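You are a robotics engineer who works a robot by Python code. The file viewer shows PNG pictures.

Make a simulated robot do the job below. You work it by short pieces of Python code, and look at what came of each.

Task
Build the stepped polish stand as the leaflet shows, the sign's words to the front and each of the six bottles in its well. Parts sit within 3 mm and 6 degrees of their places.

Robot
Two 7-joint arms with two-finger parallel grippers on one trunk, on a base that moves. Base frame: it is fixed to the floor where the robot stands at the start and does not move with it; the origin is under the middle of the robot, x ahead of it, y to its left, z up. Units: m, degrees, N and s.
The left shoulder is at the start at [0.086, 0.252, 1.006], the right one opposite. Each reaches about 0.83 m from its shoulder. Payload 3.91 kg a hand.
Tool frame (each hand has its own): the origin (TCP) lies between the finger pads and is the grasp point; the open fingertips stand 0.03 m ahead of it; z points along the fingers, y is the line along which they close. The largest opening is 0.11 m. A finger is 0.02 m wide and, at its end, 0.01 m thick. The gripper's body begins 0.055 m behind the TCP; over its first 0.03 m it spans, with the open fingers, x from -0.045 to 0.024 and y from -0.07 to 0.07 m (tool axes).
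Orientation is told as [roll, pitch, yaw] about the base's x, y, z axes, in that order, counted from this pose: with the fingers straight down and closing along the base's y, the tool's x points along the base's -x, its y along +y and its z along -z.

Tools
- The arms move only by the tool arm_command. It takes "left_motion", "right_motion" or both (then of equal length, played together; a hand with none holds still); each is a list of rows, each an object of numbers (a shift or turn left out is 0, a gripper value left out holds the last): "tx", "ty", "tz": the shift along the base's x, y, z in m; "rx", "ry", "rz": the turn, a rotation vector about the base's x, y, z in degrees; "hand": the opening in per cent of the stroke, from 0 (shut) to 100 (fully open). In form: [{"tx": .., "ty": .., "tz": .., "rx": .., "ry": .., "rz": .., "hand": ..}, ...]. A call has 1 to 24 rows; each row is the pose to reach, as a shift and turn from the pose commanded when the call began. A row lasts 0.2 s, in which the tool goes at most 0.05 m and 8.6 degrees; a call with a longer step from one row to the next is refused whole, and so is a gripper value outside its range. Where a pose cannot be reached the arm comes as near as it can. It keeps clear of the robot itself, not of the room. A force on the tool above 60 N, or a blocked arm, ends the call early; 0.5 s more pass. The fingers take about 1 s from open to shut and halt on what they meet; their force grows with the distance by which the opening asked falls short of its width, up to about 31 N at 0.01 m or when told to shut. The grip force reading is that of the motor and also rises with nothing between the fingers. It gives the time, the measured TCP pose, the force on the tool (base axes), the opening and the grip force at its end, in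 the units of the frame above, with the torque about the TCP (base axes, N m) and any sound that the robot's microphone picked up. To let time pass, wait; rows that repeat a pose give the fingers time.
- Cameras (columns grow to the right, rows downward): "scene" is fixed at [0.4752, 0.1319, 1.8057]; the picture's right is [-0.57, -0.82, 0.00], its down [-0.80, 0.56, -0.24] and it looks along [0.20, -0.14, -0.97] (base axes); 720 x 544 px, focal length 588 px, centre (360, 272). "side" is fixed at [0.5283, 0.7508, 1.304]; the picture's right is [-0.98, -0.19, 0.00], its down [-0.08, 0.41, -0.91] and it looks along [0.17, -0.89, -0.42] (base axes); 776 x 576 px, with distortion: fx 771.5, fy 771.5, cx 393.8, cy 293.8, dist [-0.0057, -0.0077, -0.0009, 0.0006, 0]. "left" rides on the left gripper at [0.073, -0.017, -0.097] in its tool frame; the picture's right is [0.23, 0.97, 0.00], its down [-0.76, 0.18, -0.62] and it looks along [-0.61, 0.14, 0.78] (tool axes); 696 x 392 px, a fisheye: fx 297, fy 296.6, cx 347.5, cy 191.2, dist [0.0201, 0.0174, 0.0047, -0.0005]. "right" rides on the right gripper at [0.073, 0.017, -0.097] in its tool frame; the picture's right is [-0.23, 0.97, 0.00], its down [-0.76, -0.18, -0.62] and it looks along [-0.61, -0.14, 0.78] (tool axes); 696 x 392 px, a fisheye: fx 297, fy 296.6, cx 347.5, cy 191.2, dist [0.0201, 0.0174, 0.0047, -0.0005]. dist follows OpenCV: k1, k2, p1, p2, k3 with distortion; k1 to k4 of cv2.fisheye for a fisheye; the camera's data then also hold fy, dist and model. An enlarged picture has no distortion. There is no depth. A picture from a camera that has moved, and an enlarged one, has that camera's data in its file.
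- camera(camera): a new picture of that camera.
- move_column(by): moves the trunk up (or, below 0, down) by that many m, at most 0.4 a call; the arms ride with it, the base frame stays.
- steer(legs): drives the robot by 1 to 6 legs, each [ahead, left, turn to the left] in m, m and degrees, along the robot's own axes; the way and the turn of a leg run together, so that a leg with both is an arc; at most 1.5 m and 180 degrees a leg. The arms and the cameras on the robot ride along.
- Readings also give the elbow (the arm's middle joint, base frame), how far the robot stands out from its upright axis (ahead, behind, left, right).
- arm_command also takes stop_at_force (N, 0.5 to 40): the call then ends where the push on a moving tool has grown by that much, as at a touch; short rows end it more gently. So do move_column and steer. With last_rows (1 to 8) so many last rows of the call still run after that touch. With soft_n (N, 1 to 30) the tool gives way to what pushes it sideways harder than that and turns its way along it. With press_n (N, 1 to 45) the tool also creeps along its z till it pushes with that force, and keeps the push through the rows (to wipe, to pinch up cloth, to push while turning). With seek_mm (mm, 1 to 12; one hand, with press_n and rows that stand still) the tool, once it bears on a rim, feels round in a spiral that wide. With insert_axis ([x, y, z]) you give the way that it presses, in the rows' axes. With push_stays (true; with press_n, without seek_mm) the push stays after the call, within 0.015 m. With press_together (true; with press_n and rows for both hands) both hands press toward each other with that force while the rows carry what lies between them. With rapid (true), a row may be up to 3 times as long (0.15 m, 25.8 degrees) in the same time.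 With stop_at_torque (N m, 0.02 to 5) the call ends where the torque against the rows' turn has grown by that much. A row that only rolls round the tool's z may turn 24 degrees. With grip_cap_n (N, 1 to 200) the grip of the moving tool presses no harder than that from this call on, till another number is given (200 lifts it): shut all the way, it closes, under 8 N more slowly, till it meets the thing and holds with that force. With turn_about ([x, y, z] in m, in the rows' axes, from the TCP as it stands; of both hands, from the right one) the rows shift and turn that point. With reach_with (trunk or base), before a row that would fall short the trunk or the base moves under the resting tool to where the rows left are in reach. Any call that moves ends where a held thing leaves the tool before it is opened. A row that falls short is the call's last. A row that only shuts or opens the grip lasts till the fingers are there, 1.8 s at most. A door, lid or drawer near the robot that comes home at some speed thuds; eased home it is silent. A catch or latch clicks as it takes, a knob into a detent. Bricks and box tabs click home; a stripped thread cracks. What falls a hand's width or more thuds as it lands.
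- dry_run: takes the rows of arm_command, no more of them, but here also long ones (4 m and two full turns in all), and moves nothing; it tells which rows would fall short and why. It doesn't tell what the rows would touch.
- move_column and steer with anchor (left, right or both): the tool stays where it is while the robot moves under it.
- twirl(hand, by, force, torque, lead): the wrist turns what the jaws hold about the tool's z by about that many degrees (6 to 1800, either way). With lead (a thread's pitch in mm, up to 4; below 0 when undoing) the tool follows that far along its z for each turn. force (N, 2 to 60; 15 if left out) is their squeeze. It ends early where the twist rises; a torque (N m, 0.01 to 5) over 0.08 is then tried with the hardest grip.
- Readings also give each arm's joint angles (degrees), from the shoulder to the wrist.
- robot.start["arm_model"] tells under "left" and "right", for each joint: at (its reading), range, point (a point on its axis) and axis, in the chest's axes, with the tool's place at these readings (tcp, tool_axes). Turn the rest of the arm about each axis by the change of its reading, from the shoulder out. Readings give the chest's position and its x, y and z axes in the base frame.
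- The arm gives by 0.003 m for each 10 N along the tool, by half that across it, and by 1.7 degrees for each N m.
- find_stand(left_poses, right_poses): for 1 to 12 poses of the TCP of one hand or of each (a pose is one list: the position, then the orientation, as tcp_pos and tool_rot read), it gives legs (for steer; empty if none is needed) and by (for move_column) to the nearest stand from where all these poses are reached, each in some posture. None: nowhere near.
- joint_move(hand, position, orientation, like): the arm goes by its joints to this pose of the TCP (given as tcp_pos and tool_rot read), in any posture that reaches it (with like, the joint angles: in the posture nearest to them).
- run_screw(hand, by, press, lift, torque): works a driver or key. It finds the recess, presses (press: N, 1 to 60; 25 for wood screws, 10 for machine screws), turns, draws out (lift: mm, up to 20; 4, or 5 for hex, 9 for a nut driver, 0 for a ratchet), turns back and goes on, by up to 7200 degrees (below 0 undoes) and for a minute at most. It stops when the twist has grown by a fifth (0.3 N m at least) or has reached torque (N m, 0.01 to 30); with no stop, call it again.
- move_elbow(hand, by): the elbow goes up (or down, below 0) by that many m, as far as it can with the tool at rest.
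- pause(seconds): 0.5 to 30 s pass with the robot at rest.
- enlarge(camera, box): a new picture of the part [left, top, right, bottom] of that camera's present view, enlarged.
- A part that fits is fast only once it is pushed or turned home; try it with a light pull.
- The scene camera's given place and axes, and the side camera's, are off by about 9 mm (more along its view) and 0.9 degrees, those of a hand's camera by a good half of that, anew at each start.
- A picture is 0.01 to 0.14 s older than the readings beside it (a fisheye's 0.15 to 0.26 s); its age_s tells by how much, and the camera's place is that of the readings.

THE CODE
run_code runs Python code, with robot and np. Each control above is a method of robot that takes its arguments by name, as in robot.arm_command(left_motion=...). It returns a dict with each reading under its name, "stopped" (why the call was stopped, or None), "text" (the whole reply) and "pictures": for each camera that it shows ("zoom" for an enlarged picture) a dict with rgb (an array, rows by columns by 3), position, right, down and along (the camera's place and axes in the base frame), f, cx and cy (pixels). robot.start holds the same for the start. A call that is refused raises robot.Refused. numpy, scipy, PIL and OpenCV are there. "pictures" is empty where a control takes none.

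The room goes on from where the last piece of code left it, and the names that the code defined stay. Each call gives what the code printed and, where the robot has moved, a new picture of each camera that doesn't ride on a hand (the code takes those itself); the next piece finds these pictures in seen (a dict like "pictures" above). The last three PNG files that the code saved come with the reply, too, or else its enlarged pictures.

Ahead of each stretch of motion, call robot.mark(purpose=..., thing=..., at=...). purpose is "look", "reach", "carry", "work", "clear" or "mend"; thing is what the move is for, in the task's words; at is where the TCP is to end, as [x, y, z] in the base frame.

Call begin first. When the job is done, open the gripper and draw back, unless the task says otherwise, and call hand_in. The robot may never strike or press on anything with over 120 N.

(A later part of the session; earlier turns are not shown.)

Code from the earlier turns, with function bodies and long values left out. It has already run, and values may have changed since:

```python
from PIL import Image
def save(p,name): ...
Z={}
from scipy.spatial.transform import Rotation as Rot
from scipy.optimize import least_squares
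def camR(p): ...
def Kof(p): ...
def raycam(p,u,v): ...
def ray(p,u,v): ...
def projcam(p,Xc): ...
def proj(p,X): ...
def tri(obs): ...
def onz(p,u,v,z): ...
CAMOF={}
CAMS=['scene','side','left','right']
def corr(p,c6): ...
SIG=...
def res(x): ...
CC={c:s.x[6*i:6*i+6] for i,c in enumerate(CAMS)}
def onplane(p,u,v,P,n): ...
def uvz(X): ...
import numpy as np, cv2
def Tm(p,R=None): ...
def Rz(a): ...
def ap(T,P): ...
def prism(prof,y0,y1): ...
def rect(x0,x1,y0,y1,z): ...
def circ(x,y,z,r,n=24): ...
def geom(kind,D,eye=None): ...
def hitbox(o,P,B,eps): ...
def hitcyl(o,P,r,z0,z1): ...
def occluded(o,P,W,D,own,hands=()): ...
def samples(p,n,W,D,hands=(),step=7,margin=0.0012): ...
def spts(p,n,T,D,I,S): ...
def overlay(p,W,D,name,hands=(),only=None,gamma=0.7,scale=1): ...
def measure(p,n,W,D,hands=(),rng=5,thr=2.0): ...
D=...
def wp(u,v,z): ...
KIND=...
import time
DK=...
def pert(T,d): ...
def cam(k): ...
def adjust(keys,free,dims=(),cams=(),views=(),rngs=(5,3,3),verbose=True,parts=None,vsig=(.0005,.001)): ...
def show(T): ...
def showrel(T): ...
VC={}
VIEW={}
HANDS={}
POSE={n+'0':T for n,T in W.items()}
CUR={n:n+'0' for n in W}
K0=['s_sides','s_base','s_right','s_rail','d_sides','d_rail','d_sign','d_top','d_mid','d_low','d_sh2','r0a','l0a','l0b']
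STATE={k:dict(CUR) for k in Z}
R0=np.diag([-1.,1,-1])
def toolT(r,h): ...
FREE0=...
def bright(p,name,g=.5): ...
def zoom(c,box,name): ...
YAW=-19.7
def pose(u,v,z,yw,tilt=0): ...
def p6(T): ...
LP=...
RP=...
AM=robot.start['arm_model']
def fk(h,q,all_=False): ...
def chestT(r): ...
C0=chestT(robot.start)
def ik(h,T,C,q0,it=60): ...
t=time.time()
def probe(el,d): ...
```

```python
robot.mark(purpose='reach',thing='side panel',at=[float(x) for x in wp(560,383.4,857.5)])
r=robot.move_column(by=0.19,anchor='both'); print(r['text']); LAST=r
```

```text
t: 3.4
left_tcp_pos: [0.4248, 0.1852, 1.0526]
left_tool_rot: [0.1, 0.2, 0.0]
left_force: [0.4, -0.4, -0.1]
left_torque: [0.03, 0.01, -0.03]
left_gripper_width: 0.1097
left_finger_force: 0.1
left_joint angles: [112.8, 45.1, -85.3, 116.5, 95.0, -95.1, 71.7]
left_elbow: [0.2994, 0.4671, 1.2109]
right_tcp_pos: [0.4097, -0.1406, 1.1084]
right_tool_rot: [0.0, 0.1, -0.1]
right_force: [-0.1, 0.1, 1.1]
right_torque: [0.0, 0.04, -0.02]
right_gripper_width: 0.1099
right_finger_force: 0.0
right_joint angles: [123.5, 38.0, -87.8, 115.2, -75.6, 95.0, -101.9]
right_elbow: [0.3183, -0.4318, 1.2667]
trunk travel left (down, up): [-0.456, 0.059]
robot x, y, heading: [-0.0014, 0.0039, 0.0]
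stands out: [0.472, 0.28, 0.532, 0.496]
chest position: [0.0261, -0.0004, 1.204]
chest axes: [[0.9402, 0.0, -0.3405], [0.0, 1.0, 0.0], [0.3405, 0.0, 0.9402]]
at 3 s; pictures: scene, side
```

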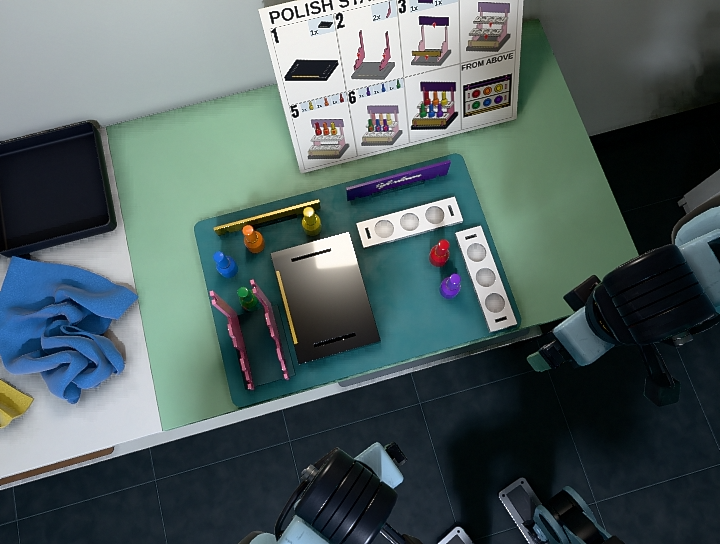

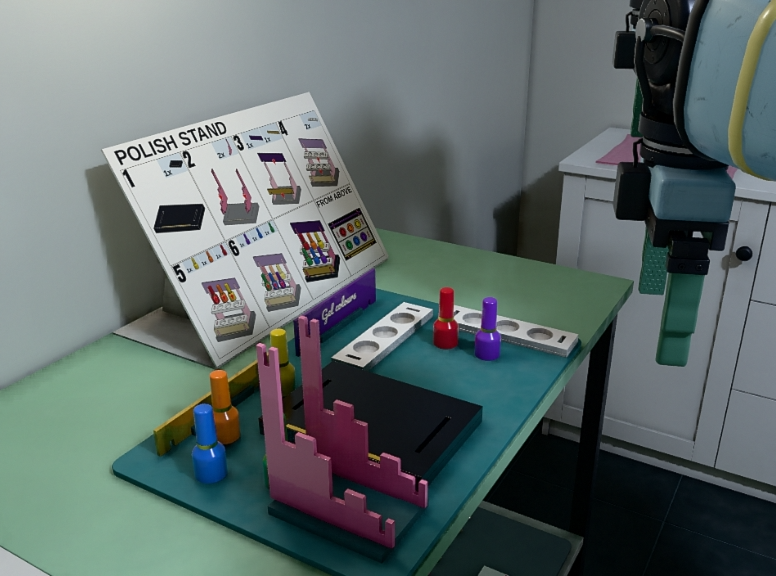

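```python
TR=toolT(LAST,'right');TL=toolT(LAST,'left')
def wire(p,items,name,g=.5):
    im=(255*(p['rgb']/255.)**g).astype(np.uint8).copy()
    for T,b,col in items:
        b=np.array(b)/1000;E=np.array(prism([(b[0],b[4]),(b[1],b[4]),(b[1],b[5]),(b[0],b[5])],b[2],b[3]))
        for e in E:
            q=proj(p,ap(T,e));cv2.line(im,tuple(int(x) for x in np.round(q[0]*16)),tuple(int(x) for x in np.round(q[1]*16)),col,1,cv2.LINE_AA,4)
    Image.fromarray(im).save(name)
zoom('scene',[600,310,720,420],'s_hr2'); zoom('side',[600,130,776,380],'d_h2'); zoom('scene',[490,310,610,400],'s_f2')
def handw(T,w,sg): return [(T,[-10,10,w/2,w/2+10,0,30],(255,0,0)),(T,[-10,10,-w/2-10,-w/2,0,30],(255,0,0)),(T,[-45,24,-70,70,-85,-55],(255,255,0)),(T,[71,75,sg*17-2,sg*17+2,-99,-95],(255,0,255))]
wire(cam('s_hr2'),handw(TR,109.9,1),'a.png',.4);wire(cam('d_h2'),handw(TL,109.7,-1),'b.png');wire(cam('s_f2'),handw(TR,109.9,1),'c.png')
print([onz(cam('s_hr2'),u,v,1.21) for u,v in [(300,400)]])
```

```text
[array([ 0.3362, -0.1067,  1.21  ])]
at 3 s; pictures: a.png, b.png, c.png
```

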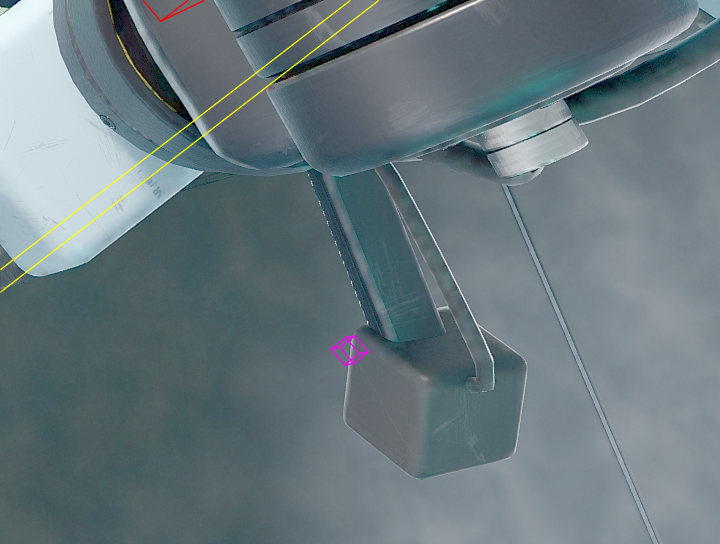

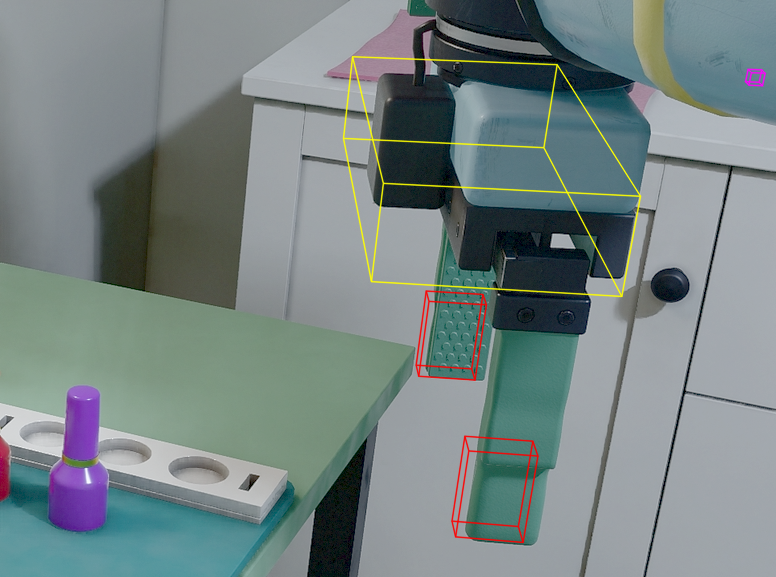

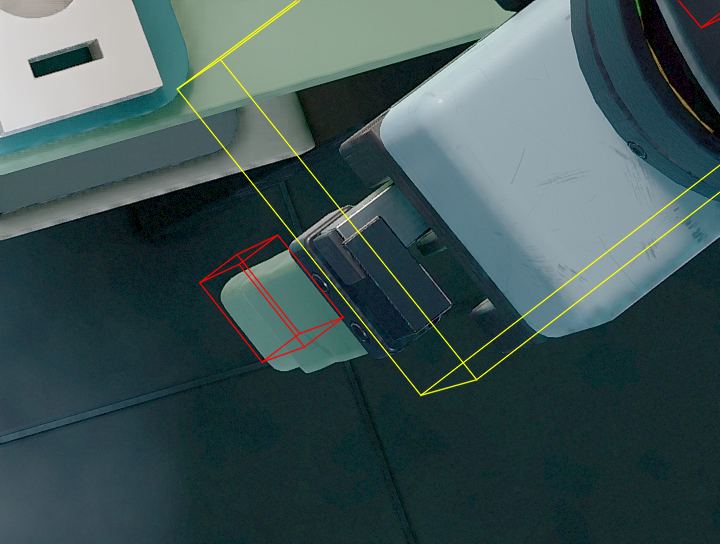

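```python
def handcam(h):
    p=robot.camera(camera=h)['pictures'][h]; return p
def zoomat(c,P,name,pad=10,base=None,minw=0):
    p=base if base is not None else (Z[c+'0'] if c in('scene','side') else handcam(c))
    q=proj(corr(p,CC[c]),np.array(P));h,w=p['rgb'].shape[:2]
    lo=q.min(0)-pad;hi=q.max(0)+pad;m=(lo+hi)/2;hf=np.maximum((hi-lo)/2,minw/2);lo=np.clip(m-hf,0,[w-8,h-8]);hi=np.clip(m+hf,8,[w,h])
    return zoom(c,[lo[0],lo[1],hi[0],hi[1]],name)
pl=handcam('left');pr=handcam('right')
for h,T,p in(('left',TL,pl),('right',TR,pr)):
    for sg in(1,-1):
        zoomat(h,ap(T,[[x,sg*y,z] for x in(-.01,.01) for y in(.055,.066) for z in(-.01,.03)]),'f1%s%d'%(h[0],sg),15,p)
zoomat('side',ap(TL,[[x,y,z] for x in(-.01,.015) for y in(-.066,.066) for z in(0,.03)]),'d_f1',6)
def fw(T,w): return [(T,[-10,10,w/2,w/2+8,10,30],(255,0,0)),(T,[-10,10,-w/2-8,-w/2,10,30],(255,0,0))]
wire(cam('f1l1'),fw(TL,109.7),'a.png');wire(cam('f1l-1'),fw(TL,109.7),'b.png');wire(cam('d_f1'),fw(TL,109.7),'c.png')
for h,T,p in(('left',TL,pl),('right',TR,pr)):
    print(showrel(np.linalg.inv(T)@Tm(p['position'],camR(p))),showrel(np.linalg.inv(toolT(robot.start,h))@Tm(Z['h0'+h]['position'],camR(Z['h0'+h]))))
print(Z['f1l1']['position'],pl['position'])
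```

```text
[ 72.44 -17.53 -98.48 -32.5  -25.83  73.75] [ 74.76 -16.04 -98.4  -32.44 -25.81  73.9 ]
[ 72.7   17.87 -97.47 -27.35 -34.42  98.84] [ 72.83  16.87 -95.6  -27.47 -34.58  98.77]
[0.3527 0.1675 1.1513] [0.3527 0.1675 1.1513]
at 3 s; pictures: a.png, b.png, c.png
```

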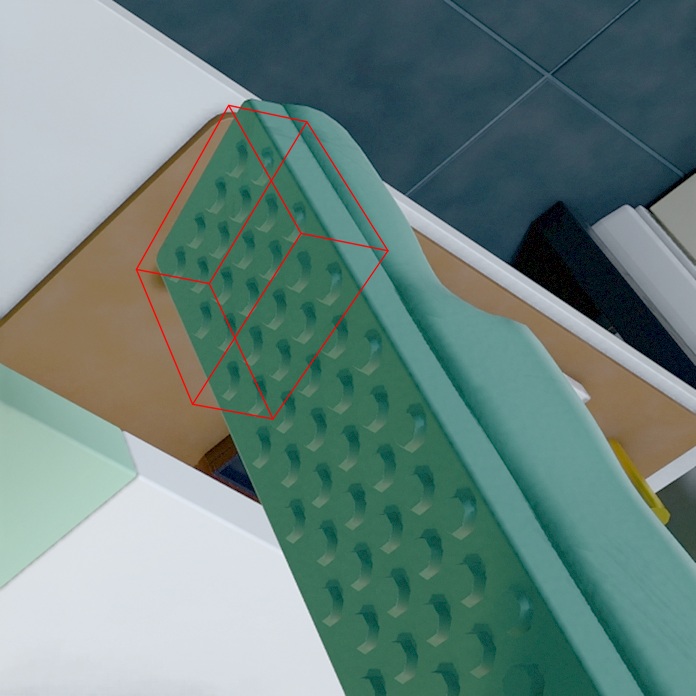

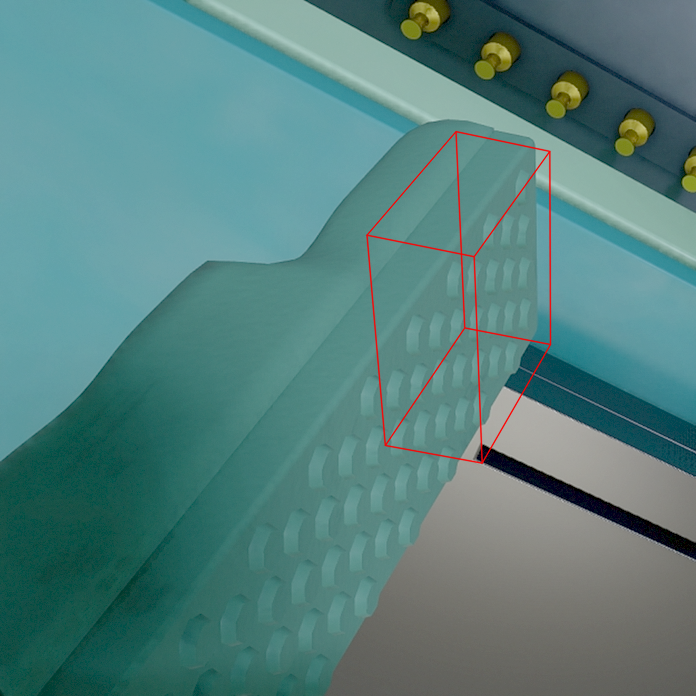

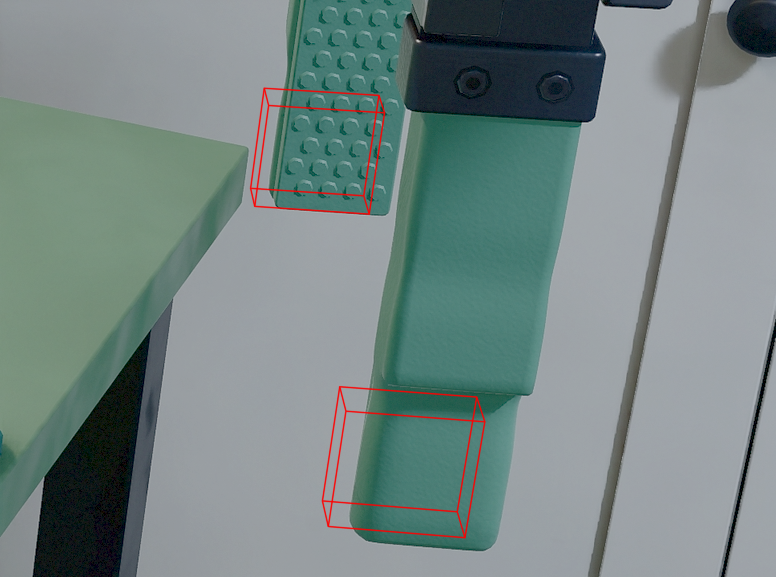

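```python
def reg(k,view=None):
    STATE[k]=dict(CUR);HANDS[k]=[(toolT(LAST,h),LAST[h+'_gripper_width']) for h in('left','right')]
    if view: VIEW[k]=view
for n,c,b in [('r1a','right',[290,65,450,235]),('l1a','left',[215,140,375,260]),('l1b','left',[55,35,175,225])]:
    zoom(c,b,n);reg(n,n[:2])
for k in['l0a','l0b','r0a']: VIEW[k]=k[:2]
sd=adjust(['l0a','l0b','r0a','l1a','l1b','r1a'],{},views=['l0','l1','r0','r1'],rngs=(10,5,3,3),vsig=(.005,.01))
for h,a,b in(('left','l0a','l1a'),('right','r0a','r1a')):
    A=Tm(cam(a)['position'],camR(cam(a)));B=Tm(cam(b)['position'],camR(cam(b)))
    print(h,'seen   ',(B[:3,3]-A[:3,3])*1000,Rot.from_matrix(B[:3,:3]@A[:3,:3].T).as_rotvec(degrees=True),sd['v',b[:2]])
    print('   given  ',(Z[b]['position']-Z[a]['position'])*1000,Rot.from_matrix(camR(Z[b])@camR(Z[a]).T).as_rotvec(degrees=True))
    off=[.073,-.017 if h=='left' else .017,-.097]
    for nm,A,B in(('tcp',toolT(robot.start,h),toolT(LAST,h)),('fk',chestT(robot.start)@fk(h,robot.start[h+'_joint angles']),chestT(LAST)@fk(h,LAST[h+'_joint angles']))):
        print('   ',nm,(ap(B,off)-ap(A,off))*1000,Rot.from_matrix(B[:3,:3]@A[:3,:3].T).as_rotvec(degrees=True))
print([handcam('left')['position'] for i in range(3)])
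```

```text
l0a base:220/0.32 P1:122/0.17 P2:148/0.14 grn:4/0.83
l0b sign:51/0.08 sh1:65/0.05 sh2:221/0.09 red:43/0.62 pur:43/0.42
r0a base:37/0.45 sign:23/0.16 sh1:209/0.11 sh2:260/0.22 red:33/0.52 pur:35/0.61
l1a base:211/0.31 P1:120/0.21 P2:146/0.13
l1b sign:50/0.12 sh1:61/0.07 sh2:221/0.07 red:42/0.56 pur:43/0.42
r1a base:34/0.51 sign:21/0.15 sh1:209/0.12 sh2:261/0.21 red:35/0.50 pur:36/0.51
left seen    [ 0.1586  0.2785 -0.7264] [ 0.0218  0.1295 -0.0305] [0.2605 0.3066 0.2397 0.0387 0.036  0.0144]
   given   [ 2.4 -1.2 -1.4] [ 0.0874  0.1231 -0.0676]
    tcp [ 0.0791  0.2854 -1.4756] [ 0.0997  0.2002 -0.2002]
    fk [-0.3625  0.1034 -1.9672] [-0.041   0.1147 -0.2098]
right seen    [ 0.6095 -0.1512 -1.0848] [-0.0248  0.0801 -0.0142] [0.4691 0.6589 0.2967 0.0748 0.055  0.0405]
   given   [ 2.1  0.7 -1.3] [ 0.0577  0.265  -0.024 ]
    tcp [ 1.9694 -0.3003 -3.1727] [ 0.0002  0.1    -0.    ]
    fk [ 0.8418  0.0891 -2.6095] [-0.0201  0.288  -0.0751]
[array([0.3527, 0.1675, 1.1513]), array([0.3527, 0.1675, 1.1513]), array([0.3527, 0.1675, 1.1513])]
at 3 s; pictures: 086_zoom.png, 087_zoom.png, 088_zoom.png
```

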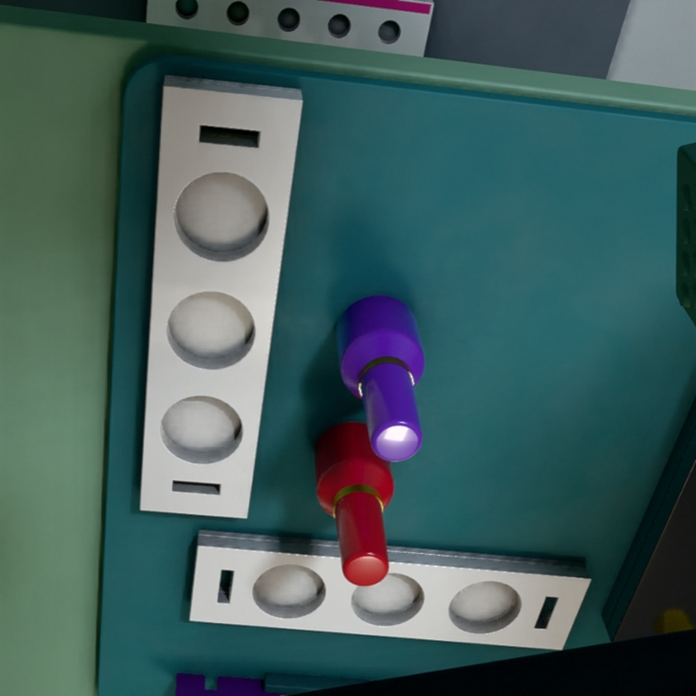

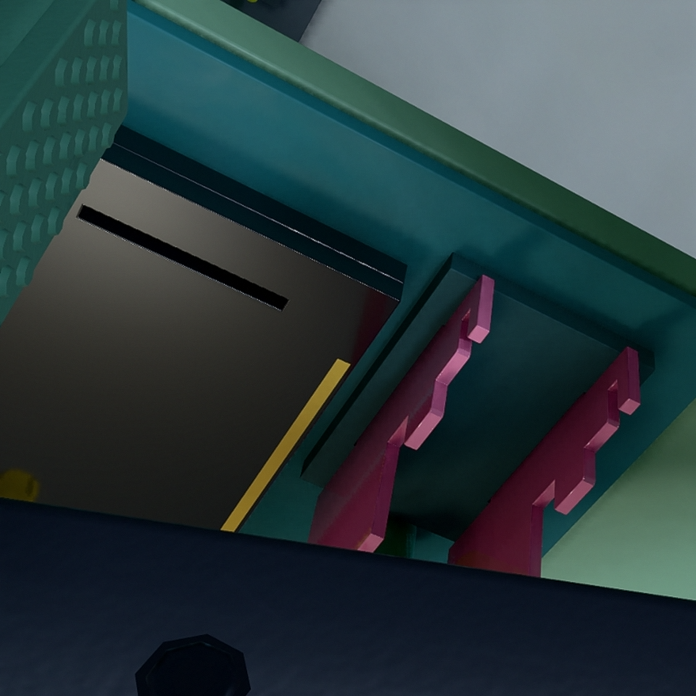

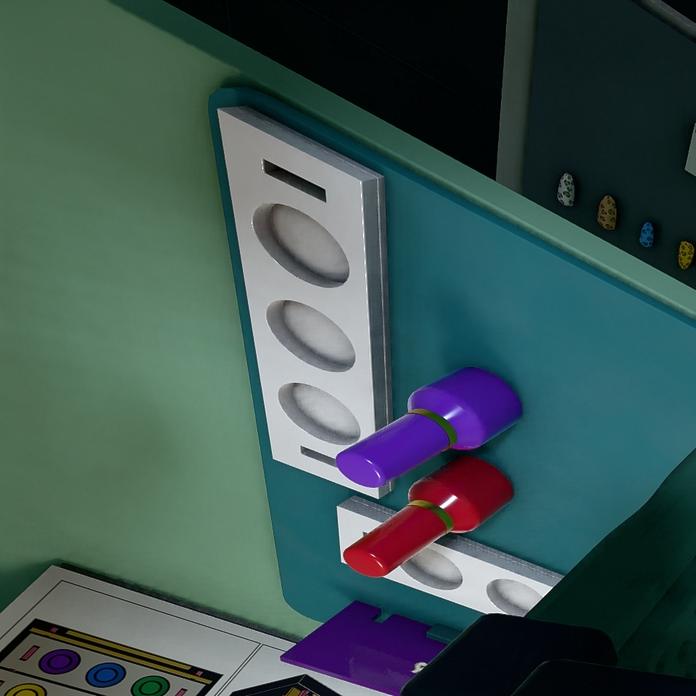

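```python
src3=r'''
_geom0=geom
def geom(kind,D,eye=None):
    if kind!='pad': return _geom0(kind,D,eye)
    E=[]
    if eye is not None:
        r=D['pr'];g=D['pg'];pw=D['pw'];sx=np.sign(eye[0])
        def sil(a,b,out,r):
            a=np.array(a,float);b=np.array(b,float);n=np.cross(b-a,eye-a);n/=np.linalg.norm(n);n*=np.sign(n@out);return [a+r*n,b+r*n]
        E.append(sil([-sx*(pw-r),g+r,-18],[-sx*(pw-r),g+r,27],[-sx,-1,0],r))
        E.append(sil([-8.5,g+r,30-r],[8.5,g+r,30-r],[0,-1,1],r))
        E.append(sil([sx*(pw-r),g,30-r],[sx*(pw-r),g+4.5,30-r],[sx,0,1],r))
        E.append([[sx*(pw-.3*r),g+.3*r,-18],[sx*(pw-.3*r),g+.3*r,27]])
    return np.array(E,float).reshape(-1,2,3)/1000,np.zeros((0,6))
'''
exec(src3)
D.update(pr=.8,pg=1.0,pw=10.);DK['pad']=['pg','pw'];KIND.update(padA='pad',padB='pad')
def PT_(p): return Tm(p['position'],camR(p))
def setpose(p,T):
    q=dict(p);q['position']=T[:3,3].copy();q['right'],q['down'],q['along']=T[:3,:3].T.copy();return q
def meanT(Ts,w=None): return Tm(np.average([T[:3,3] for T in Ts],0,w),Rot.from_matrix([T[:3,:3] for T in Ts]).mean(w).as_matrix())
MN={}
for h,p,sg in(('left',pl,-1),('right',pr,1)):
    M=meanT([np.linalg.inv(toolT(LAST,h))@PT_(p),np.linalg.inv(toolT(robot.start,h))@PT_(Z['h0'+h])]);M[:3,3]=[.073,sg*.017,-.097];MN[h]=M
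def fingerview(k,h,w):
    n='F'+k;Z[n]=setpose(Z[k],MN[h]);CAMOF[n]=h;HANDS[n]=[]
    POSE[n+'A']=Tm([0,w/2,0]);POSE[n+'B']=Tm([0,-w/2,0],Rz(180));STATE[n]={'padA':n+'A','padB':n+'B'};return n
KF=[fingerview(k,CAMOF[k],.1099) for k in['f1l1','f1l-1','f1r1','f1r-1']]
for k in ['l0a','l0b','r0a','l1a','l1b','r1a']:
    h=CAMOF[k];rr=robot.start if k[1]=='0' else LAST
    Told=PT_(cam(k))
    Z[k]=setpose(Z[k],meanT([toolT(rr,h),PT_(Z[k])@np.linalg.inv(MN[h])])@MN[h]);Z[k]['_old']=Told
def d6(T): return np.r_[T[:3,3],Rot.from_matrix(T[:3,:3]).as_rotvec()]
for k in ['l0a','r0a','l1a','r1a']: VC[VIEW[k]]=d6(np.linalg.inv(PT_(Z[k]))@Z[k]['_old'])-CC[CAMOF[k]]
def ov(k,name=None,**kw): return overlay(cam(k),{a:POSE[i] for a,i in STATE[k].items()},D,name,HANDS.get(k,()),**kw)
def sheet(ims,name,cols=2):
    h=max(i.shape[0] for i in ims);w=max(i.shape[1] for i in ims);rows=-(-len(ims)//cols);S=np.zeros((rows*h,cols*w,3),np.uint8)
    for j,i in enumerate(ims): S[j//cols*h:j//cols*h+i.shape[0],j%cols*w:j%cols*w+i.shape[1]]=i
    Image.fromarray(S).save(name)
sheet([ov(k,gamma=.5) for k in KF],'a.png')
```

```text
at 3 s; pictures: a.png
```

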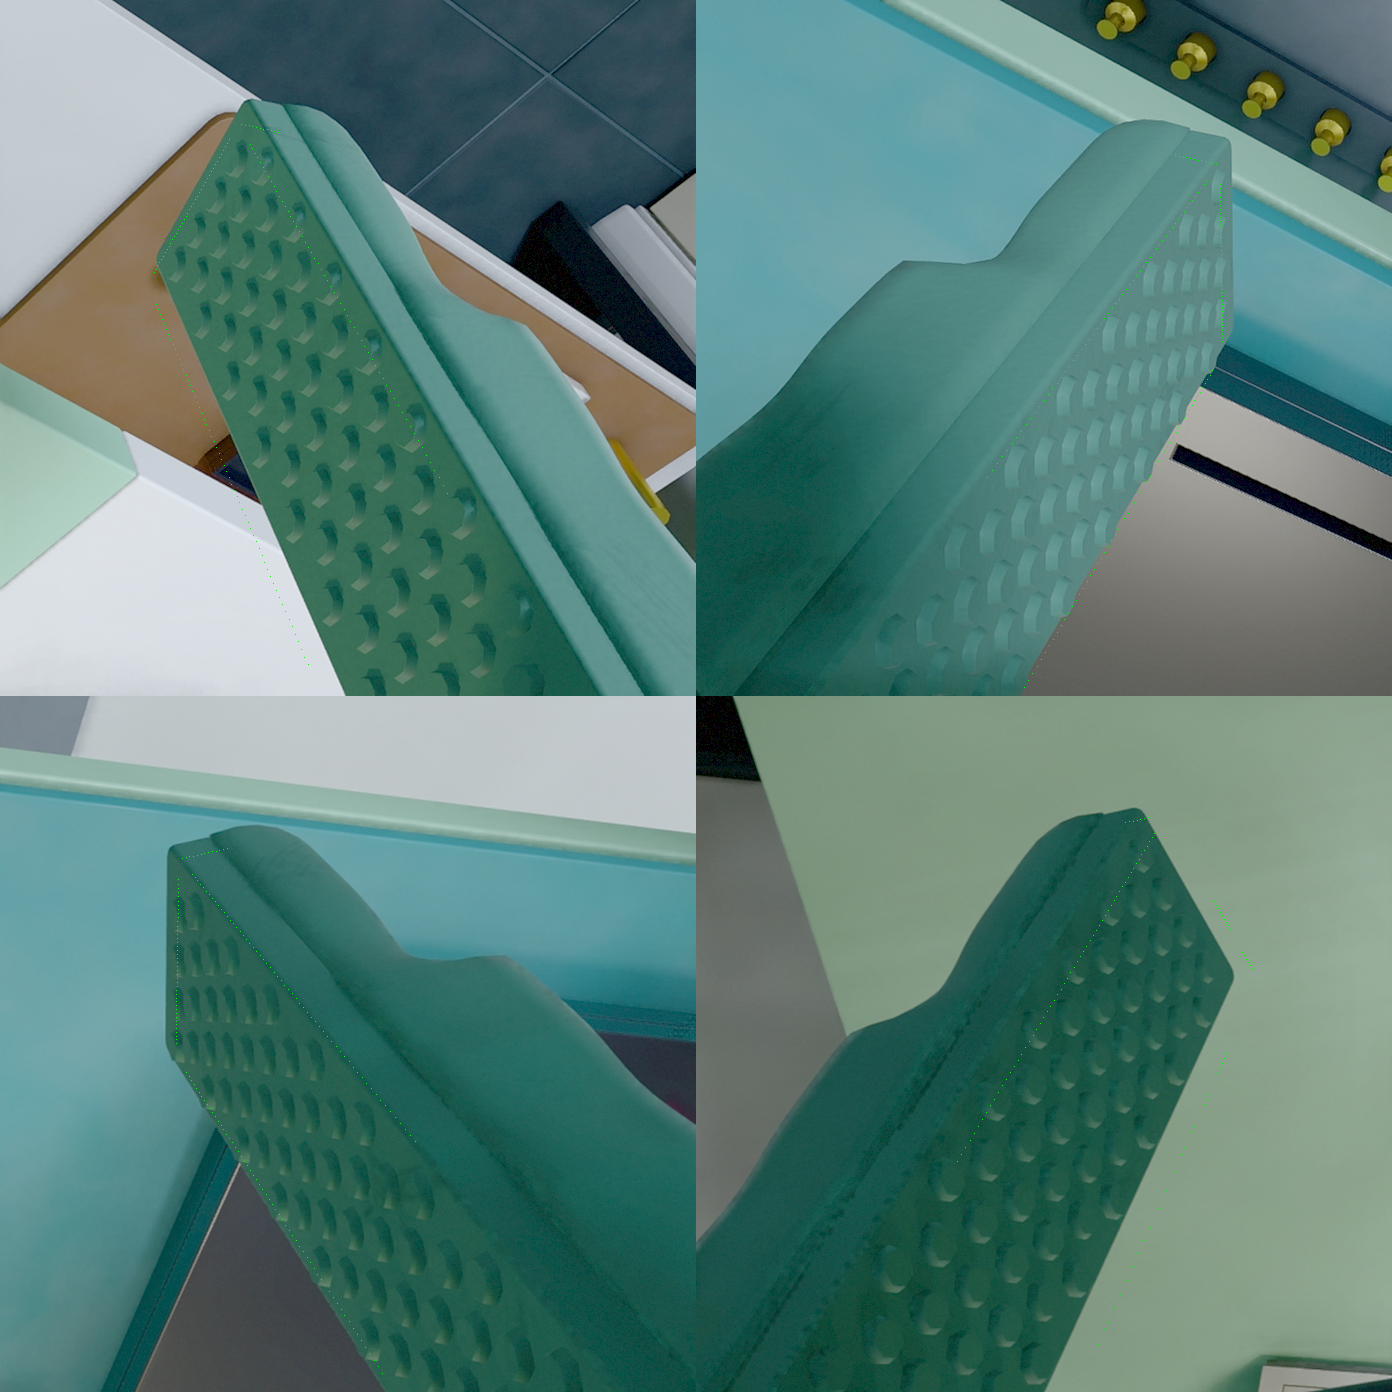

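```python
src3=src3.replace("_geom0=geom\n","").replace("[-sx*(pw-r),g+r,-18]","[-sx*(pw+D['pt']-r),g+D['pi']+r,-18]").replace("[sx*(pw-.3*r),g+.3*r,-18]","[sx*(pw+D['pt']-.3*r),g+D['pi']+.3*r,-18]")
exec(src3);D.update(pt=0.,pi=0.);DK['pad']=['pg','pw','pt','pi']
ML={('Ff1l1','padA'):[[(160,266),(346,695)],[(157,257),(243,103)],[(252,99),(283,105)],[(251,106),(600,695)]],
('Ff1l-1','padB'):[[(535,333),(328,695)],[(534,150),(537,325)],[(494,131),(525,137)],[(525,147)]],
('Ff1r1','padA'):[[(170,358),(386,695)],[(168,160),(166,345)],[(178,148),(210,141)],[(178,157),(560,600)]],
('Ff1r-1','padB'):[[(536,282),(346,695)],[(449,117),(536,273)],[(408,119),(438,112)],[(443,120)]]}
def res(x):
    C={'left':x[:6],'right':x[6:12]};D2={**D,'pg':x[12]*1e3,'pw':x[13]*1e3,'pt':x[14]*1e3,'pi':x[15]*1e3};out=[]
    for (k,a),L in ML.items():
        p=corr(Z[k],C[CAMOF[k]]);T=POSE[STATE[k][a]];E=geom('pad',D2,ap(np.linalg.inv(T),p['position'])*1000)[0]
        for e,pts in zip(E,L):
            q=proj(p,ap(T,e));t=(q[1]-q[0])/np.linalg.norm(q[1]-q[0])
            for pt in pts: out.append(((pt[0]-q[0][0])*t[1]-(pt[1]-q[0][1])*t[0])/2)
    return np.r_[out,x[:6]/SIG['left'],x[6:12]/SIG['right'],(x[12:]-[.001,.01,0,0])/.001]
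s=least_squares(res,np.r_[np.zeros(12),.001,.01,0,0],x_scale=1e-3)
print(np.round(s.fun*2,1));print(s.x[:3]*1e3,np.degrees(s.x[3:6]),s.x[6:9]*1e3,np.degrees(s.x[9:12]),s.x[12:]*1e3)
print(np.sqrt(np.diag(np.linalg.inv(s.jac.T@s.jac)))*1e3)
```

```text
[-0.5 -2.5 -0.7  0.5 -0.3  0.2  0.3  2.2 -1.  -1.  -0.6  0.5  0.  -0.4  2.3  2.   3.3 -0.1  1.  -0.  -0.1 -2.5 -2.6  2.   0.4 -0.1  0.2  0.4  0.  -2.9 -1.6
 -0.4  0.3 -2.8 -1.3  0.7  1.7  4.3  1.7  2.2  1.9  0.5  0.5 -0.1  0.5 -0.5]
[-2.3338 -0.5937  0.5818] [-0.4161 -0.1893  0.0984] [2.5976 6.4809 3.3123] [0.3264 0.2779 0.0798] [ 1.2581  9.9475  0.2647 -0.2547]
[0.4148 0.6346 1.8848 4.0093 2.6367 1.1455 0.4253 0.6388 1.8505 3.786  2.7013 1.1787 0.7293 0.1521 0.1036 0.145 ]
at 3 s; pictures: none, as the robot has not moved
```

```python
for h,x in(('left',s.x[:6]),('right',s.x[6:12])):
    for v in VC:
        if v[0]==h[0]: VC[v]=VC[v]+CC[h]-x
    CC[h]=x.copy()
D.update(pg=s.x[12]*1e3,pw=s.x[13]*1e3,pt=s.x[14]*1e3,pi=s.x[15]*1e3)
KA=K0+['l1a','l1b','r1a']+KF
FREE0={i:[.03,.03,.03]+list(v[3:]) for i,v in FREE0.items()}
for b in['red','pur','yel','ora','blu','grn']: FREE0[b+'0']=[.03,.03,.03,1e-5,1e-5,1e-5]
alld=[d for d in D if d not in('t0','t1','zt','sT','pr','bH')]
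sd=adjust(KA,FREE0,dims=alld,cams=CAMS,views=list(VC),rngs=(5,4,3,3),vsig=(.0005,.001),verbose=False)
for c in CAMS: print(c,CC[c][:3]*1000,np.degrees(CC[c][3:]),sd['c',c])
for i in FREE0: print(i,show(POSE[i]))
print(sd['p','base0']);print({k:round(v,2) for k,v in D.items()})
wire(cam('d_f1'),fw(TL,109.7),'a.png');wire(cam('s_f2'),fw(TR,109.9),'b.png')
C1=chestT(LAST)
def segd(a,b,c,d):
    t=np.linspace(0,1,40)[:,None];return np.linalg.norm((a+(b-a)*t)[:,None]-(c+(d-c)*t)[None],axis=2).min()
RP=[pose(789,106,865,-90),pose(622,231,1023,-180),pose(789,106,865,90),pose(622,231,1023,0),pose(713,107,842,0),pose(622,317,890,90),pose(622,317,1080,90),pose(622,266,932,90),pose(622,280,1080,90),pose(579,10,1080,90),pose(579,10,842,90),pose(669,266,1110,45),pose(575,317,940,45),pose(578,76,885,0)]
def ikfree(h,T,C,q0):
    sv=AM[h]['range'][6];AM[h]['range'][6]=[-400,400];o=ik(h,T,C,q0);AM[h]['range'][6]=sv;return o
for (ru,rv,hd) in[(240,150,-10),(250,100,-5)]:
    C=Tm(wp(ru,rv,0),Rz(hd))@C1;print('stand',ru,rv,hd,wp(ru,rv,0))
    for h,PP in(('left',LP),('right',RP)):
        for T in PP:
            q,e,p=ikfree(h,T,C,LAST[h+'_joint angles']);o=Z['side0']['position']
            print(h[0],show(T@Tm([0,0,0],R0))[[0,1,2,5]],np.round(q),round(e*1000,1),uvz(p[3]),round(1000*min(segd(o,T[:3,3],p[1],p[3]),segd(o,T[:3,3],p[3],p[5]))))
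```

```text
scene [ 1.3408  7.3982 -5.3561] [ 1.0887 -0.1421  0.8801] [0.9738 0.8675 1.231  0.044  0.0479 0.04  ]
side [-3.7954  2.1802 -0.0238] [-0.4485  0.1438  0.3751] [0.9651 1.1041 0.8555 0.0209 0.0393 0.0227]
left [-1.5094 -0.6867  2.2615] [-0.3999 -0.4543  0.0593] [0.1218 0.2149 1.2444 0.0508 0.0439 0.0196]
right [2.6792 3.7285 4.7477] [-0.6608  0.2924  0.1437] [0.1407 0.2625 1.22   0.058  0.0502 0.018 ]
base0 [624.92 288.59 827.25   0.     0.    -0.22]
P10 [507.42 444.03 816.46  -0.02   0.    -0.19]
P20 [507.26 383.81 816.47  -0.01  -0.    -0.21]
sign0 [791.32 106.84 806.84  -0.07  -0.    89.88]
rail0 [792.03 347.68 806.7   -0.11   0.    89.82]
sh10 [715.98 107.14 818.24   0.     0.    89.88]
sh20 [581.74  10.97 818.28   0.    -0.     0.38]
red0 [640.63  77.31 806.78   0.    -0.    19.7 ]
pur0 [580.55  77.51 806.79   0.    -0.    19.7 ]
yel0 [758.48 276.05 806.6   -0.     0.    19.7 ]
ora0 [755.15 381.4  806.61   0.    -0.    19.7 ]
blu0 [724.33 437.92 806.68   0.    -0.    19.7 ]
grn0 [654.66 413.07 806.77   0.     0.    19.7 ]
[0.7615 0.4668 1.2524 0.0006 0.0006 0.0462]
{'t': 4.97, 'z1': 27.63, 'za': 11.46, 'zb': 42.66, 'z2': 69.82, 'zd': 84.79, 'z3': 165.02, 'zf': 147.41, 'a0': 6.87, 'a1': 12.81, 'b0': 28.56, 'b1': 48.3, 'c': 64.26, 'd0': 79.38, 'd1': 98.97, 'e': 114.49, 'f0': 121.31, 'f1': 127.36, 'L': 134.21, 't0': 28.8, 't1': 99.8, 'zt': 9.5, 'signL': 190.14, 'signH': 51.74, 'signN': 9.97, 'railL': 190.47, 'railH': 31.6, 'railN': 10.11, 'sp': 154.61, 'nw': 6.35, 'bL': 200.36, 'bW': 141.42, 'bsw': 5.74, 'bs0': -32.62, 'bs1': 38.82, 'gL': 130.52, 'g0': 64.24, 'g1': 69.41, 'sL': 184.65, 'sW': 47.75, 'ssw': 5.79, 'ssl': 20.84, 'wp': 47.18, 'wr': 17.21, 'sT': 12.0, 'br': 16.14, 'cr0': 9.7, 'cr1': 8.99, 'ctr': 8.89, 'bH': 79.09, 'pr': 0.8, 'pg': np.float64(0.49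), 'pw': np.float64(9.93), 'pt': np.float64(0.2), 'pi': np.float64(0.12)}
stand 240 150 -10 [0.2765 0.0603 0.    ]
l [560. 444. 857.   0.] [ 89.  56. -95. 124.  67. -79.  61.] 0.0 [ 392.3  693.2 1118. ] 14
l [699. 300. 868. -90.] [ 97.  22. -97.  92.  78. -79. -28.] 0.0 [ 532.8  552.  1122.5] 69
l [544. 300. 868. -90.] [  95.   31. -102.  125.   68.  -82.   -3.] 0.0 [ 500.3  600.4 1113.9] 74
l [789. 348. 850. -90.] [ 95.  16. -93.  65.  80. -78. -49.] 0.0 [ 543.3  521.  1110.9] 88
l [622. 346. 872.   0.] [ 96.  35. -97. 112.  73. -80.  69.] 0.0 [ 489.   617.8 1122.8] 56
l [755. 276. 885. -45.] [ 99.  13. -95.  75.  81. -80.   9.] 0.0 [ 554.4  503.7 1131.2] 77
l [720. 438. 885.   0.] [ 98.  37. -93.  90.  80. -80.  44.] 0.0 [ 484.   627.5 1135.6] 54
l [ 622.  266. 1040.  -45.] [121.  23. -96. 112.  99. -85.  34.] 0.0 [ 532.5  560.4 1253.9] 84
r [789. 106. 865. -90.] [ 99.  26. -98.  82. -98.  76. -22.] 0.0 [ 648.3 -156.9 1134.5] 172
r [ 622.  231. 1023. -180.] [ 119.   12.  -97.  105.  -83.   83. -258.] 0.0 [ 656.8  -73.8 1246.6] 178
r [789. 106. 865.  90.] [  99.   26.  -98.   82.  -98.   76. -202.] 0.0 [ 647.9 -157.2 1133. ] 172
r [ 622.  231. 1023.    0.] [121.  12. -98. 105. -81.  81. -78.] 0.0 [ 655.4  -73.  1254.8] 178
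r [713. 107. 842.   0.] [  96.   30. -100.   98. -105.   75.  -99.] 0.0 [ 638.9 -180.1 1117.8] 170
r [622. 317. 890.  90.] [ 101.   -4. -101.   84.  -98.   79. -171.] 0.0 [ 638.6   14.9 1141.2] 162
r [ 622.  317. 1080.   90.] [ 126.   -3.  -95.   86.  -73.   85. -173.] 0.0 [ 632.5    9.  1287.2] 181
r [622. 266. 932.  90.] [ 108.    5. -101.   97.  -93.   79. -168.] 0.0 [ 655.7  -35.3 1179.7] 169
r [ 622.  280. 1080.   90.] [ 127.    3.  -95.   94.  -74.   85. -171.] 0.0 [ 641.2  -27.4 1290.5] 181
r [ 579.   10. 1080.   90.] [ 128.   53.  -93.  139.  -74.   89. -174.] 0.0 [ 579.9 -298.6 1264.7] 185
r [579.  10. 842.  90.] [  89.   51. -102.  132. -119.   79. -175.] 0.0 [ 579.8 -289.6 1106.3] 170
r [ 669.  266. 1110.   45.] [ 130.    6.  -96.   87.  -70.   87. -135.] 0.0 [ 638.4  -41.1 1306.6] 184
r [575. 317. 940.  45.] [ 108.   -5. -100.   94.  -92.   80. -117.] 0.0 [ 641.4   20.3 1183.2] 166
r [578.  76. 885.   0.] [  99.   38. -104.  130. -110.   80.  -75.] 0.0 [ 628.  -222.4 1136.2] 172
stand 250 100 -5 [0.2691 0.0099 0.    ]
l [560. 444. 857.   0.] [ 89.  57. -93. 120.  69. -78.  51.] 0.0 [ 349.8  657.3 1121.8] 49
l [699. 300. 868. -90.] [ 97.  23. -96.  91.  78. -79. -35.] 0.0 [ 504.   530.3 1123. ] 68
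l [544. 300. 868. -90.] [  94.   36. -101.  125.   68.  -81.  -12.] 0.0 [ 453.   589.3 1115.3] 57
l [789. 348. 850. -90.] [ 95.  15. -92.  61.  80. -78. -56.] 0.0 [ 523.4  488.5 1110.7] 116
l [622. 346. 872.   0.] [ 96.  37. -97. 110.  74. -80.  61.] 0.0 [ 450.1  594.8 1123.8] 45
l [755. 276. 885. -45.] [ 99.  13. -95.  75.  81. -80.   3.] 0.0 [ 531.7  481.5 1131.3] 87
l [720. 438. 885.   0.] [ 98.  36. -93.  85.  81. -80.  36.] 0.0 [ 458.4  590.3 1135.5] 86
l [ 622.  266. 1040.  -45.] [121.  26. -96. 113.  98. -85.  27.] 0.0 [ 497.   547.3 1252.3] 89
r [789. 106. 865. -90.] [ 99.  26. -99.  85. -99.  76. -15.] 0.0 [ 683.2 -172.8 1134.7] 172
r [ 622.  231. 1023. -180.] [ 119.    9.  -97.  102.  -82.   83. -253.] 0.0 [ 681.9  -69.9 1246.7] 178
r [789. 106. 865.  90.] [  99.   26.  -98.   85.  -99.   76. -195.] 0.0 [ 682.9 -173.1 1133. ] 172
r [ 622.  231. 1023.    0.] [121.   9. -98. 102. -81.  81. -73.] 0.0 [ 680.4  -69.2 1254.6] 178
r [713. 107. 842.   0.] [  96.   29. -100.  100. -106.   75.  -91.] 0.0 [ 677.2 -187.5 1117.2] 170
r [622. 317. 890.  90.] [ 100.   -7. -100.   78.  -98.   80. -169.] 0.0 [ 651.2   15.4 1138.6] 162
r [ 622.  317. 1080.   90.] [ 126.   -6.  -95.   81.  -73.   86. -170.] 0.0 [ 647.     9.7 1284. ] 181
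r [622. 266. 932.  90.] [ 108.    2. -100.   93.  -93.   80. -164.] 0.0 [ 675.7  -32.7 1178.3] 169
r [ 622.  280. 1080.   90.] [ 126.    1.  -96.   90.  -73.   85. -167.] 0.0 [ 660.4  -25.7 1288.9] 181
r [ 579.   10. 1080.   90.] [ 128.   48.  -92.  141.  -73.   88. -163.] 0.0 [ 641.  -292.3 1273.1] 185
r [579.  10. 842.  90.] [  89.   46. -104.  133. -121.   80. -164.] 0.0 [ 638.5 -285.1 1100.1] 170
r [ 669.  266. 1110.   45.] [ 129.    3.  -96.   84.  -70.   87. -131.] 0.0 [ 660.4  -42.5 1305.4] 184
r [575. 317. 940.  45.] [ 108.   -8.  -99.   88.  -92.   81. -115.] 0.0 [ 652.8   22.4 1179.5] 166
r [578.  76. 885.   0.] [ 100.   33. -105.  130. -110.   80.  -66.] 0.0 [ 676.9 -209.8 1136.6] 172
at 3 s; pictures: a.png, b.png
```

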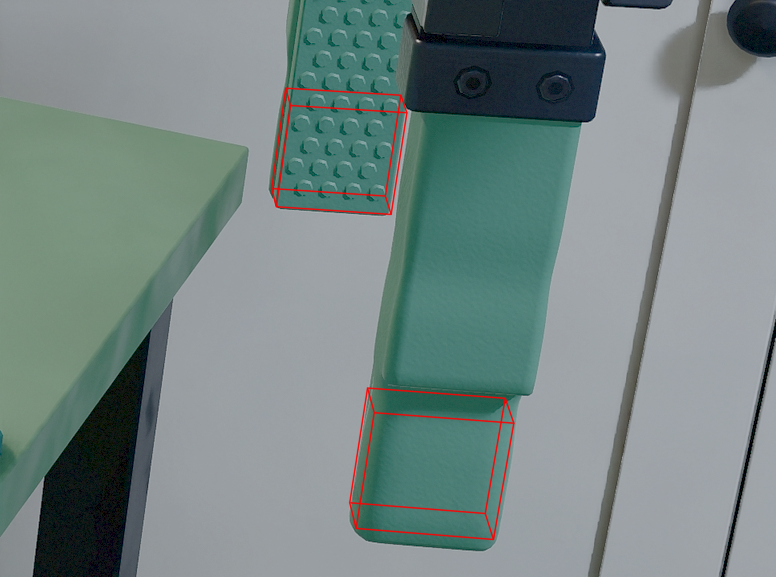

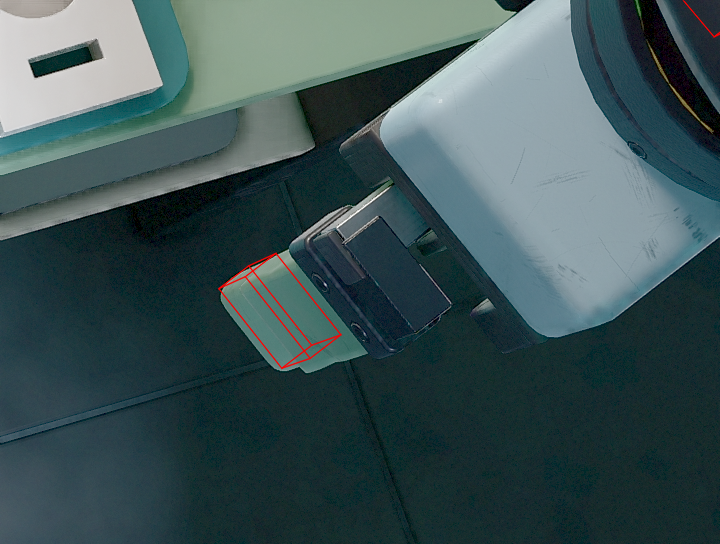

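```python
robot.mark(purpose='reach',thing='side panel',at=[float(x) for x in wp(563,383.6,857.5)])
r=robot.steer(legs=[[0.27,0.02,-5]]); print(r['text']); LAST=r
for h in('left','right'): save(handcam(h),h+'.png')
```

```text
t: 5.7
left_tcp_pos: [0.7064, 0.1557, 1.0553]
left_tool_rot: [-0.1, 0.1, -4.9]
left_force: [0.2, -1.2, -0.4]
left_torque: [0.01, -0.01, -0.01]
left_gripper_width: 0.1097
left_finger_force: 0.0
left_joint angles: [113.0, 45.1, -85.2, 116.6, 95.1, -95.2, 71.8]
left_elbow: [0.6053, 0.4453, 1.2132]
right_tcp_pos: [0.663, -0.1681, 1.1111]
right_tool_rot: [0.0, -0.1, -5.2]
right_force: [0.3, -0.3, 0.1]
right_torque: [0.0, 0.02, -0.01]
right_gripper_width: 0.1099
right_finger_force: 0.2
right_joint angles: [123.7, 38.0, -87.7, 115.2, -75.5, 95.0, -101.8]
right_elbow: [0.5469, -0.4522, 1.2674]
trunk travel left (down, up): [-0.454, 0.06]
robot x, y, heading: [0.2701, 0.0086, -5.0]
stands out: [0.472, 0.28, 0.532, 0.496]
chest position: [0.2944, 0.0067, 1.2049]
chest axes: [[0.9365, -0.0813, -0.3412], [0.0865, 0.9962, 0.0], [0.3399, -0.0295, 0.94]]
at 6 s; pictures: scene, side, left.png, right.png
```

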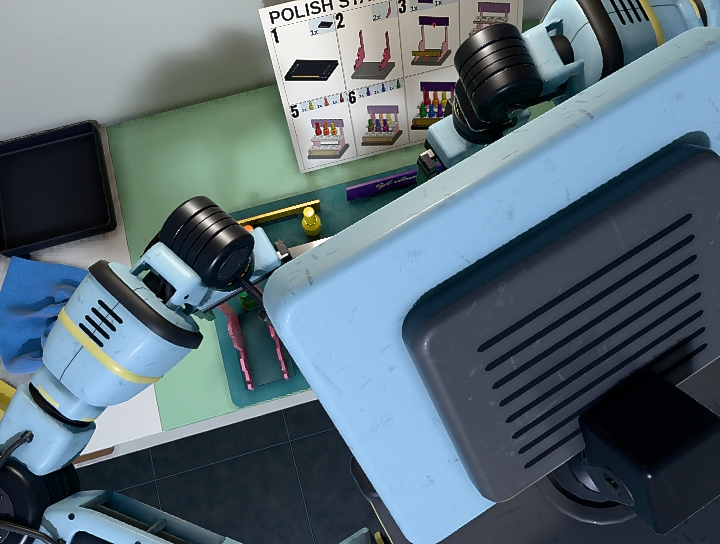

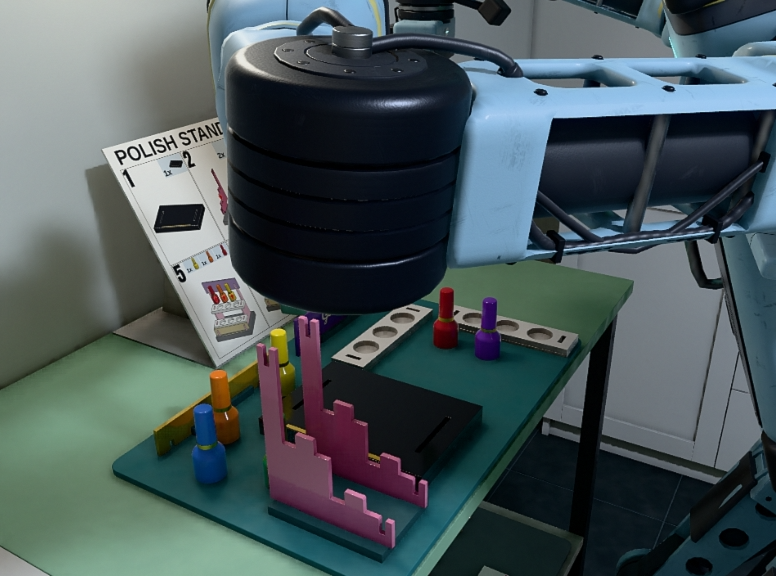

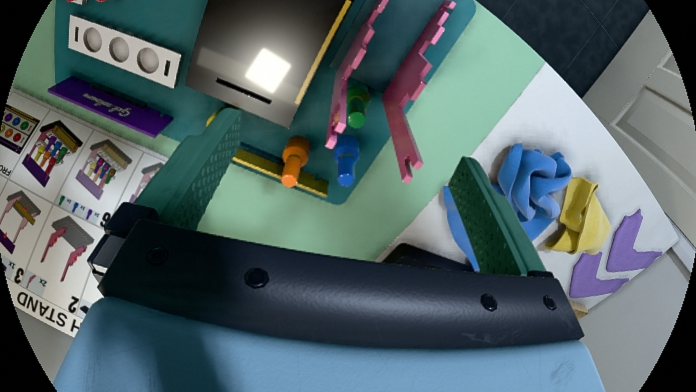

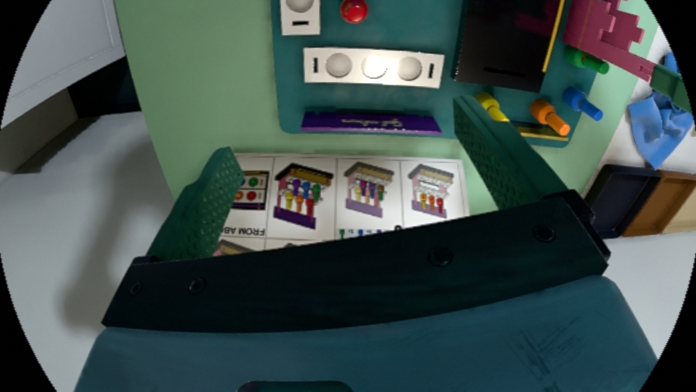

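```python
src4=r'''
def Mh(h): return pert(MN[h],CC[h])
def partpts(n,T=None):
    T=POSE[CUR[n]] if T is None else T
    if KIND[n]=='bottle': return ap(T,[[x,y,z] for x in(-.016,.016) for y in(-.016,.016) for z in(0,.08)])
    return ap(T,geom(KIND[n],D)[0].reshape(-1,3))
def shoot(h,regions,pad=8):
    """pictures of a hand camera at rest; returns the view's name and its picture keys"""
    global NV
    NV+=1;v='%s%d'%(h[0],NV);p=handcam(h)
    Tt=meanT([toolT(LAST,h),PT_(p)@np.linalg.inv(MN[h])]);Tc=Tt@MN[h];p=setpose(p,Tc);Z[v]=p;CAMOF[v]=h;reg(v,v);VC[v]=np.zeros(6);keys=[];READ[v]=Tt
    for j,rg in enumerate(regions):
        k=v+'abcdefgh'[j]
        if isinstance(rg,tuple): zoom(h,rg,k)
        else:
            P=np.vstack([partpts(n) for n in rg.split()]) if isinstance(rg,str) else np.array(rg)
            zoomat(h,P,k,pad,p,minw=100)
        Z[k]=setpose(Z[k],Tc@Tm([0,0,0],camR(handcam0(h,v)).T@camR(Z[k])));reg(k,v);keys.append(k)
    VK[v]=keys;return v,keys
def handcam0(h,v,_c={}):
    if v not in _c: _c[v]=handcam(h)
    return _c[v]
def toolof(v): return PT_(cam(v))@np.linalg.inv(Mh(CAMOF[v]))
def showt(T): return show(T@Tm([0,0,0],R0))
def sideshot(regions,pad=6):
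    global NV
    NV+=1;keys=[]
    for j,rg in enumerate(regions):
        k='d%d%s'%(NV,'abcdefgh'[j]);P=np.vstack([partpts(n) for n in rg.split()]) if isinstance(rg,str) else np.array(rg)
        zoomat('side',P,k,pad,minw=100);reg(k);keys.append(k)
    return keys
'''
NV=1;READ={};VK={}
exec(src4)
vl,kl=shoot('left',['base','P1 P2','rail ora blu','sh1 sign'])
vr,kr=shoot('right',['sh1 sign red','base','P1 P2 blu ora'])
sd=adjust(kl+kr,{},views=[vl,vr],rngs=(12,6,3,3),vsig=(.003,.005))
for v in(vl,vr): print(v,showt(toolof(v)),showt(READ[v]),sd['v',v])
sheet([ov(k) for k in kl],'a.png');sheet([ov(k) for k in kr],'b.png')
```

```text
l2a base:361/0.25 P2:201/0.17 sign:30/0.23 rail:11/0.09 sh1:39/0.34 ora:9/0.34 blu:6/0.71 grn:26/0.50
l2b base:176/0.10 P1:343/0.18 P2:261/0.15 rail:25/0.11 ora:20/0.33 blu:36/0.46 grn:28/0.47
l2c base:197/0.19 P2:161/0.31 rail:93/0.06 ora:40/0.30 blu:37/0.55 grn:27/0.34
l2d base:133/0.30 sign:128/0.32 sh1:195/0.10 sh2:122/0.18 red:43/0.43 pur:56/0.70
r3a base:11/0.24 sign:177/0.21 sh1:278/0.31 sh2:67/0.15 red:16/0.50
r3b base:318/0.45 P2:44/1.01 rail:7/0.56 yel:4/1.20 ora:33/0.44 blu:44/0.87 grn:14/0.34
r3c base:244/0.46 P1:171/0.34 P2:238/0.44 sign:27/0.38 rail:22/0.41 sh1:55/0.28 ora:26/0.31 blu:27/0.69 grn:26/0.42
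l2 [ 612.59  385.23 1054.33    0.05    0.08   14.88] [ 612.87  385.42 1055.61   -0.02    0.09   14.8 ] [0.0616 0.0783 0.0746 0.015  0.0126 0.0077]
r3 [ 681.01   65.64 1111.04    0.01    0.08   14.65] [ 680.83   66.08 1110.16   -0.02   -0.02   14.58] [0.2488 0.2295 0.1595 0.0334 0.0305 0.0189]
at 6 s; pictures: a.png, b.png
```

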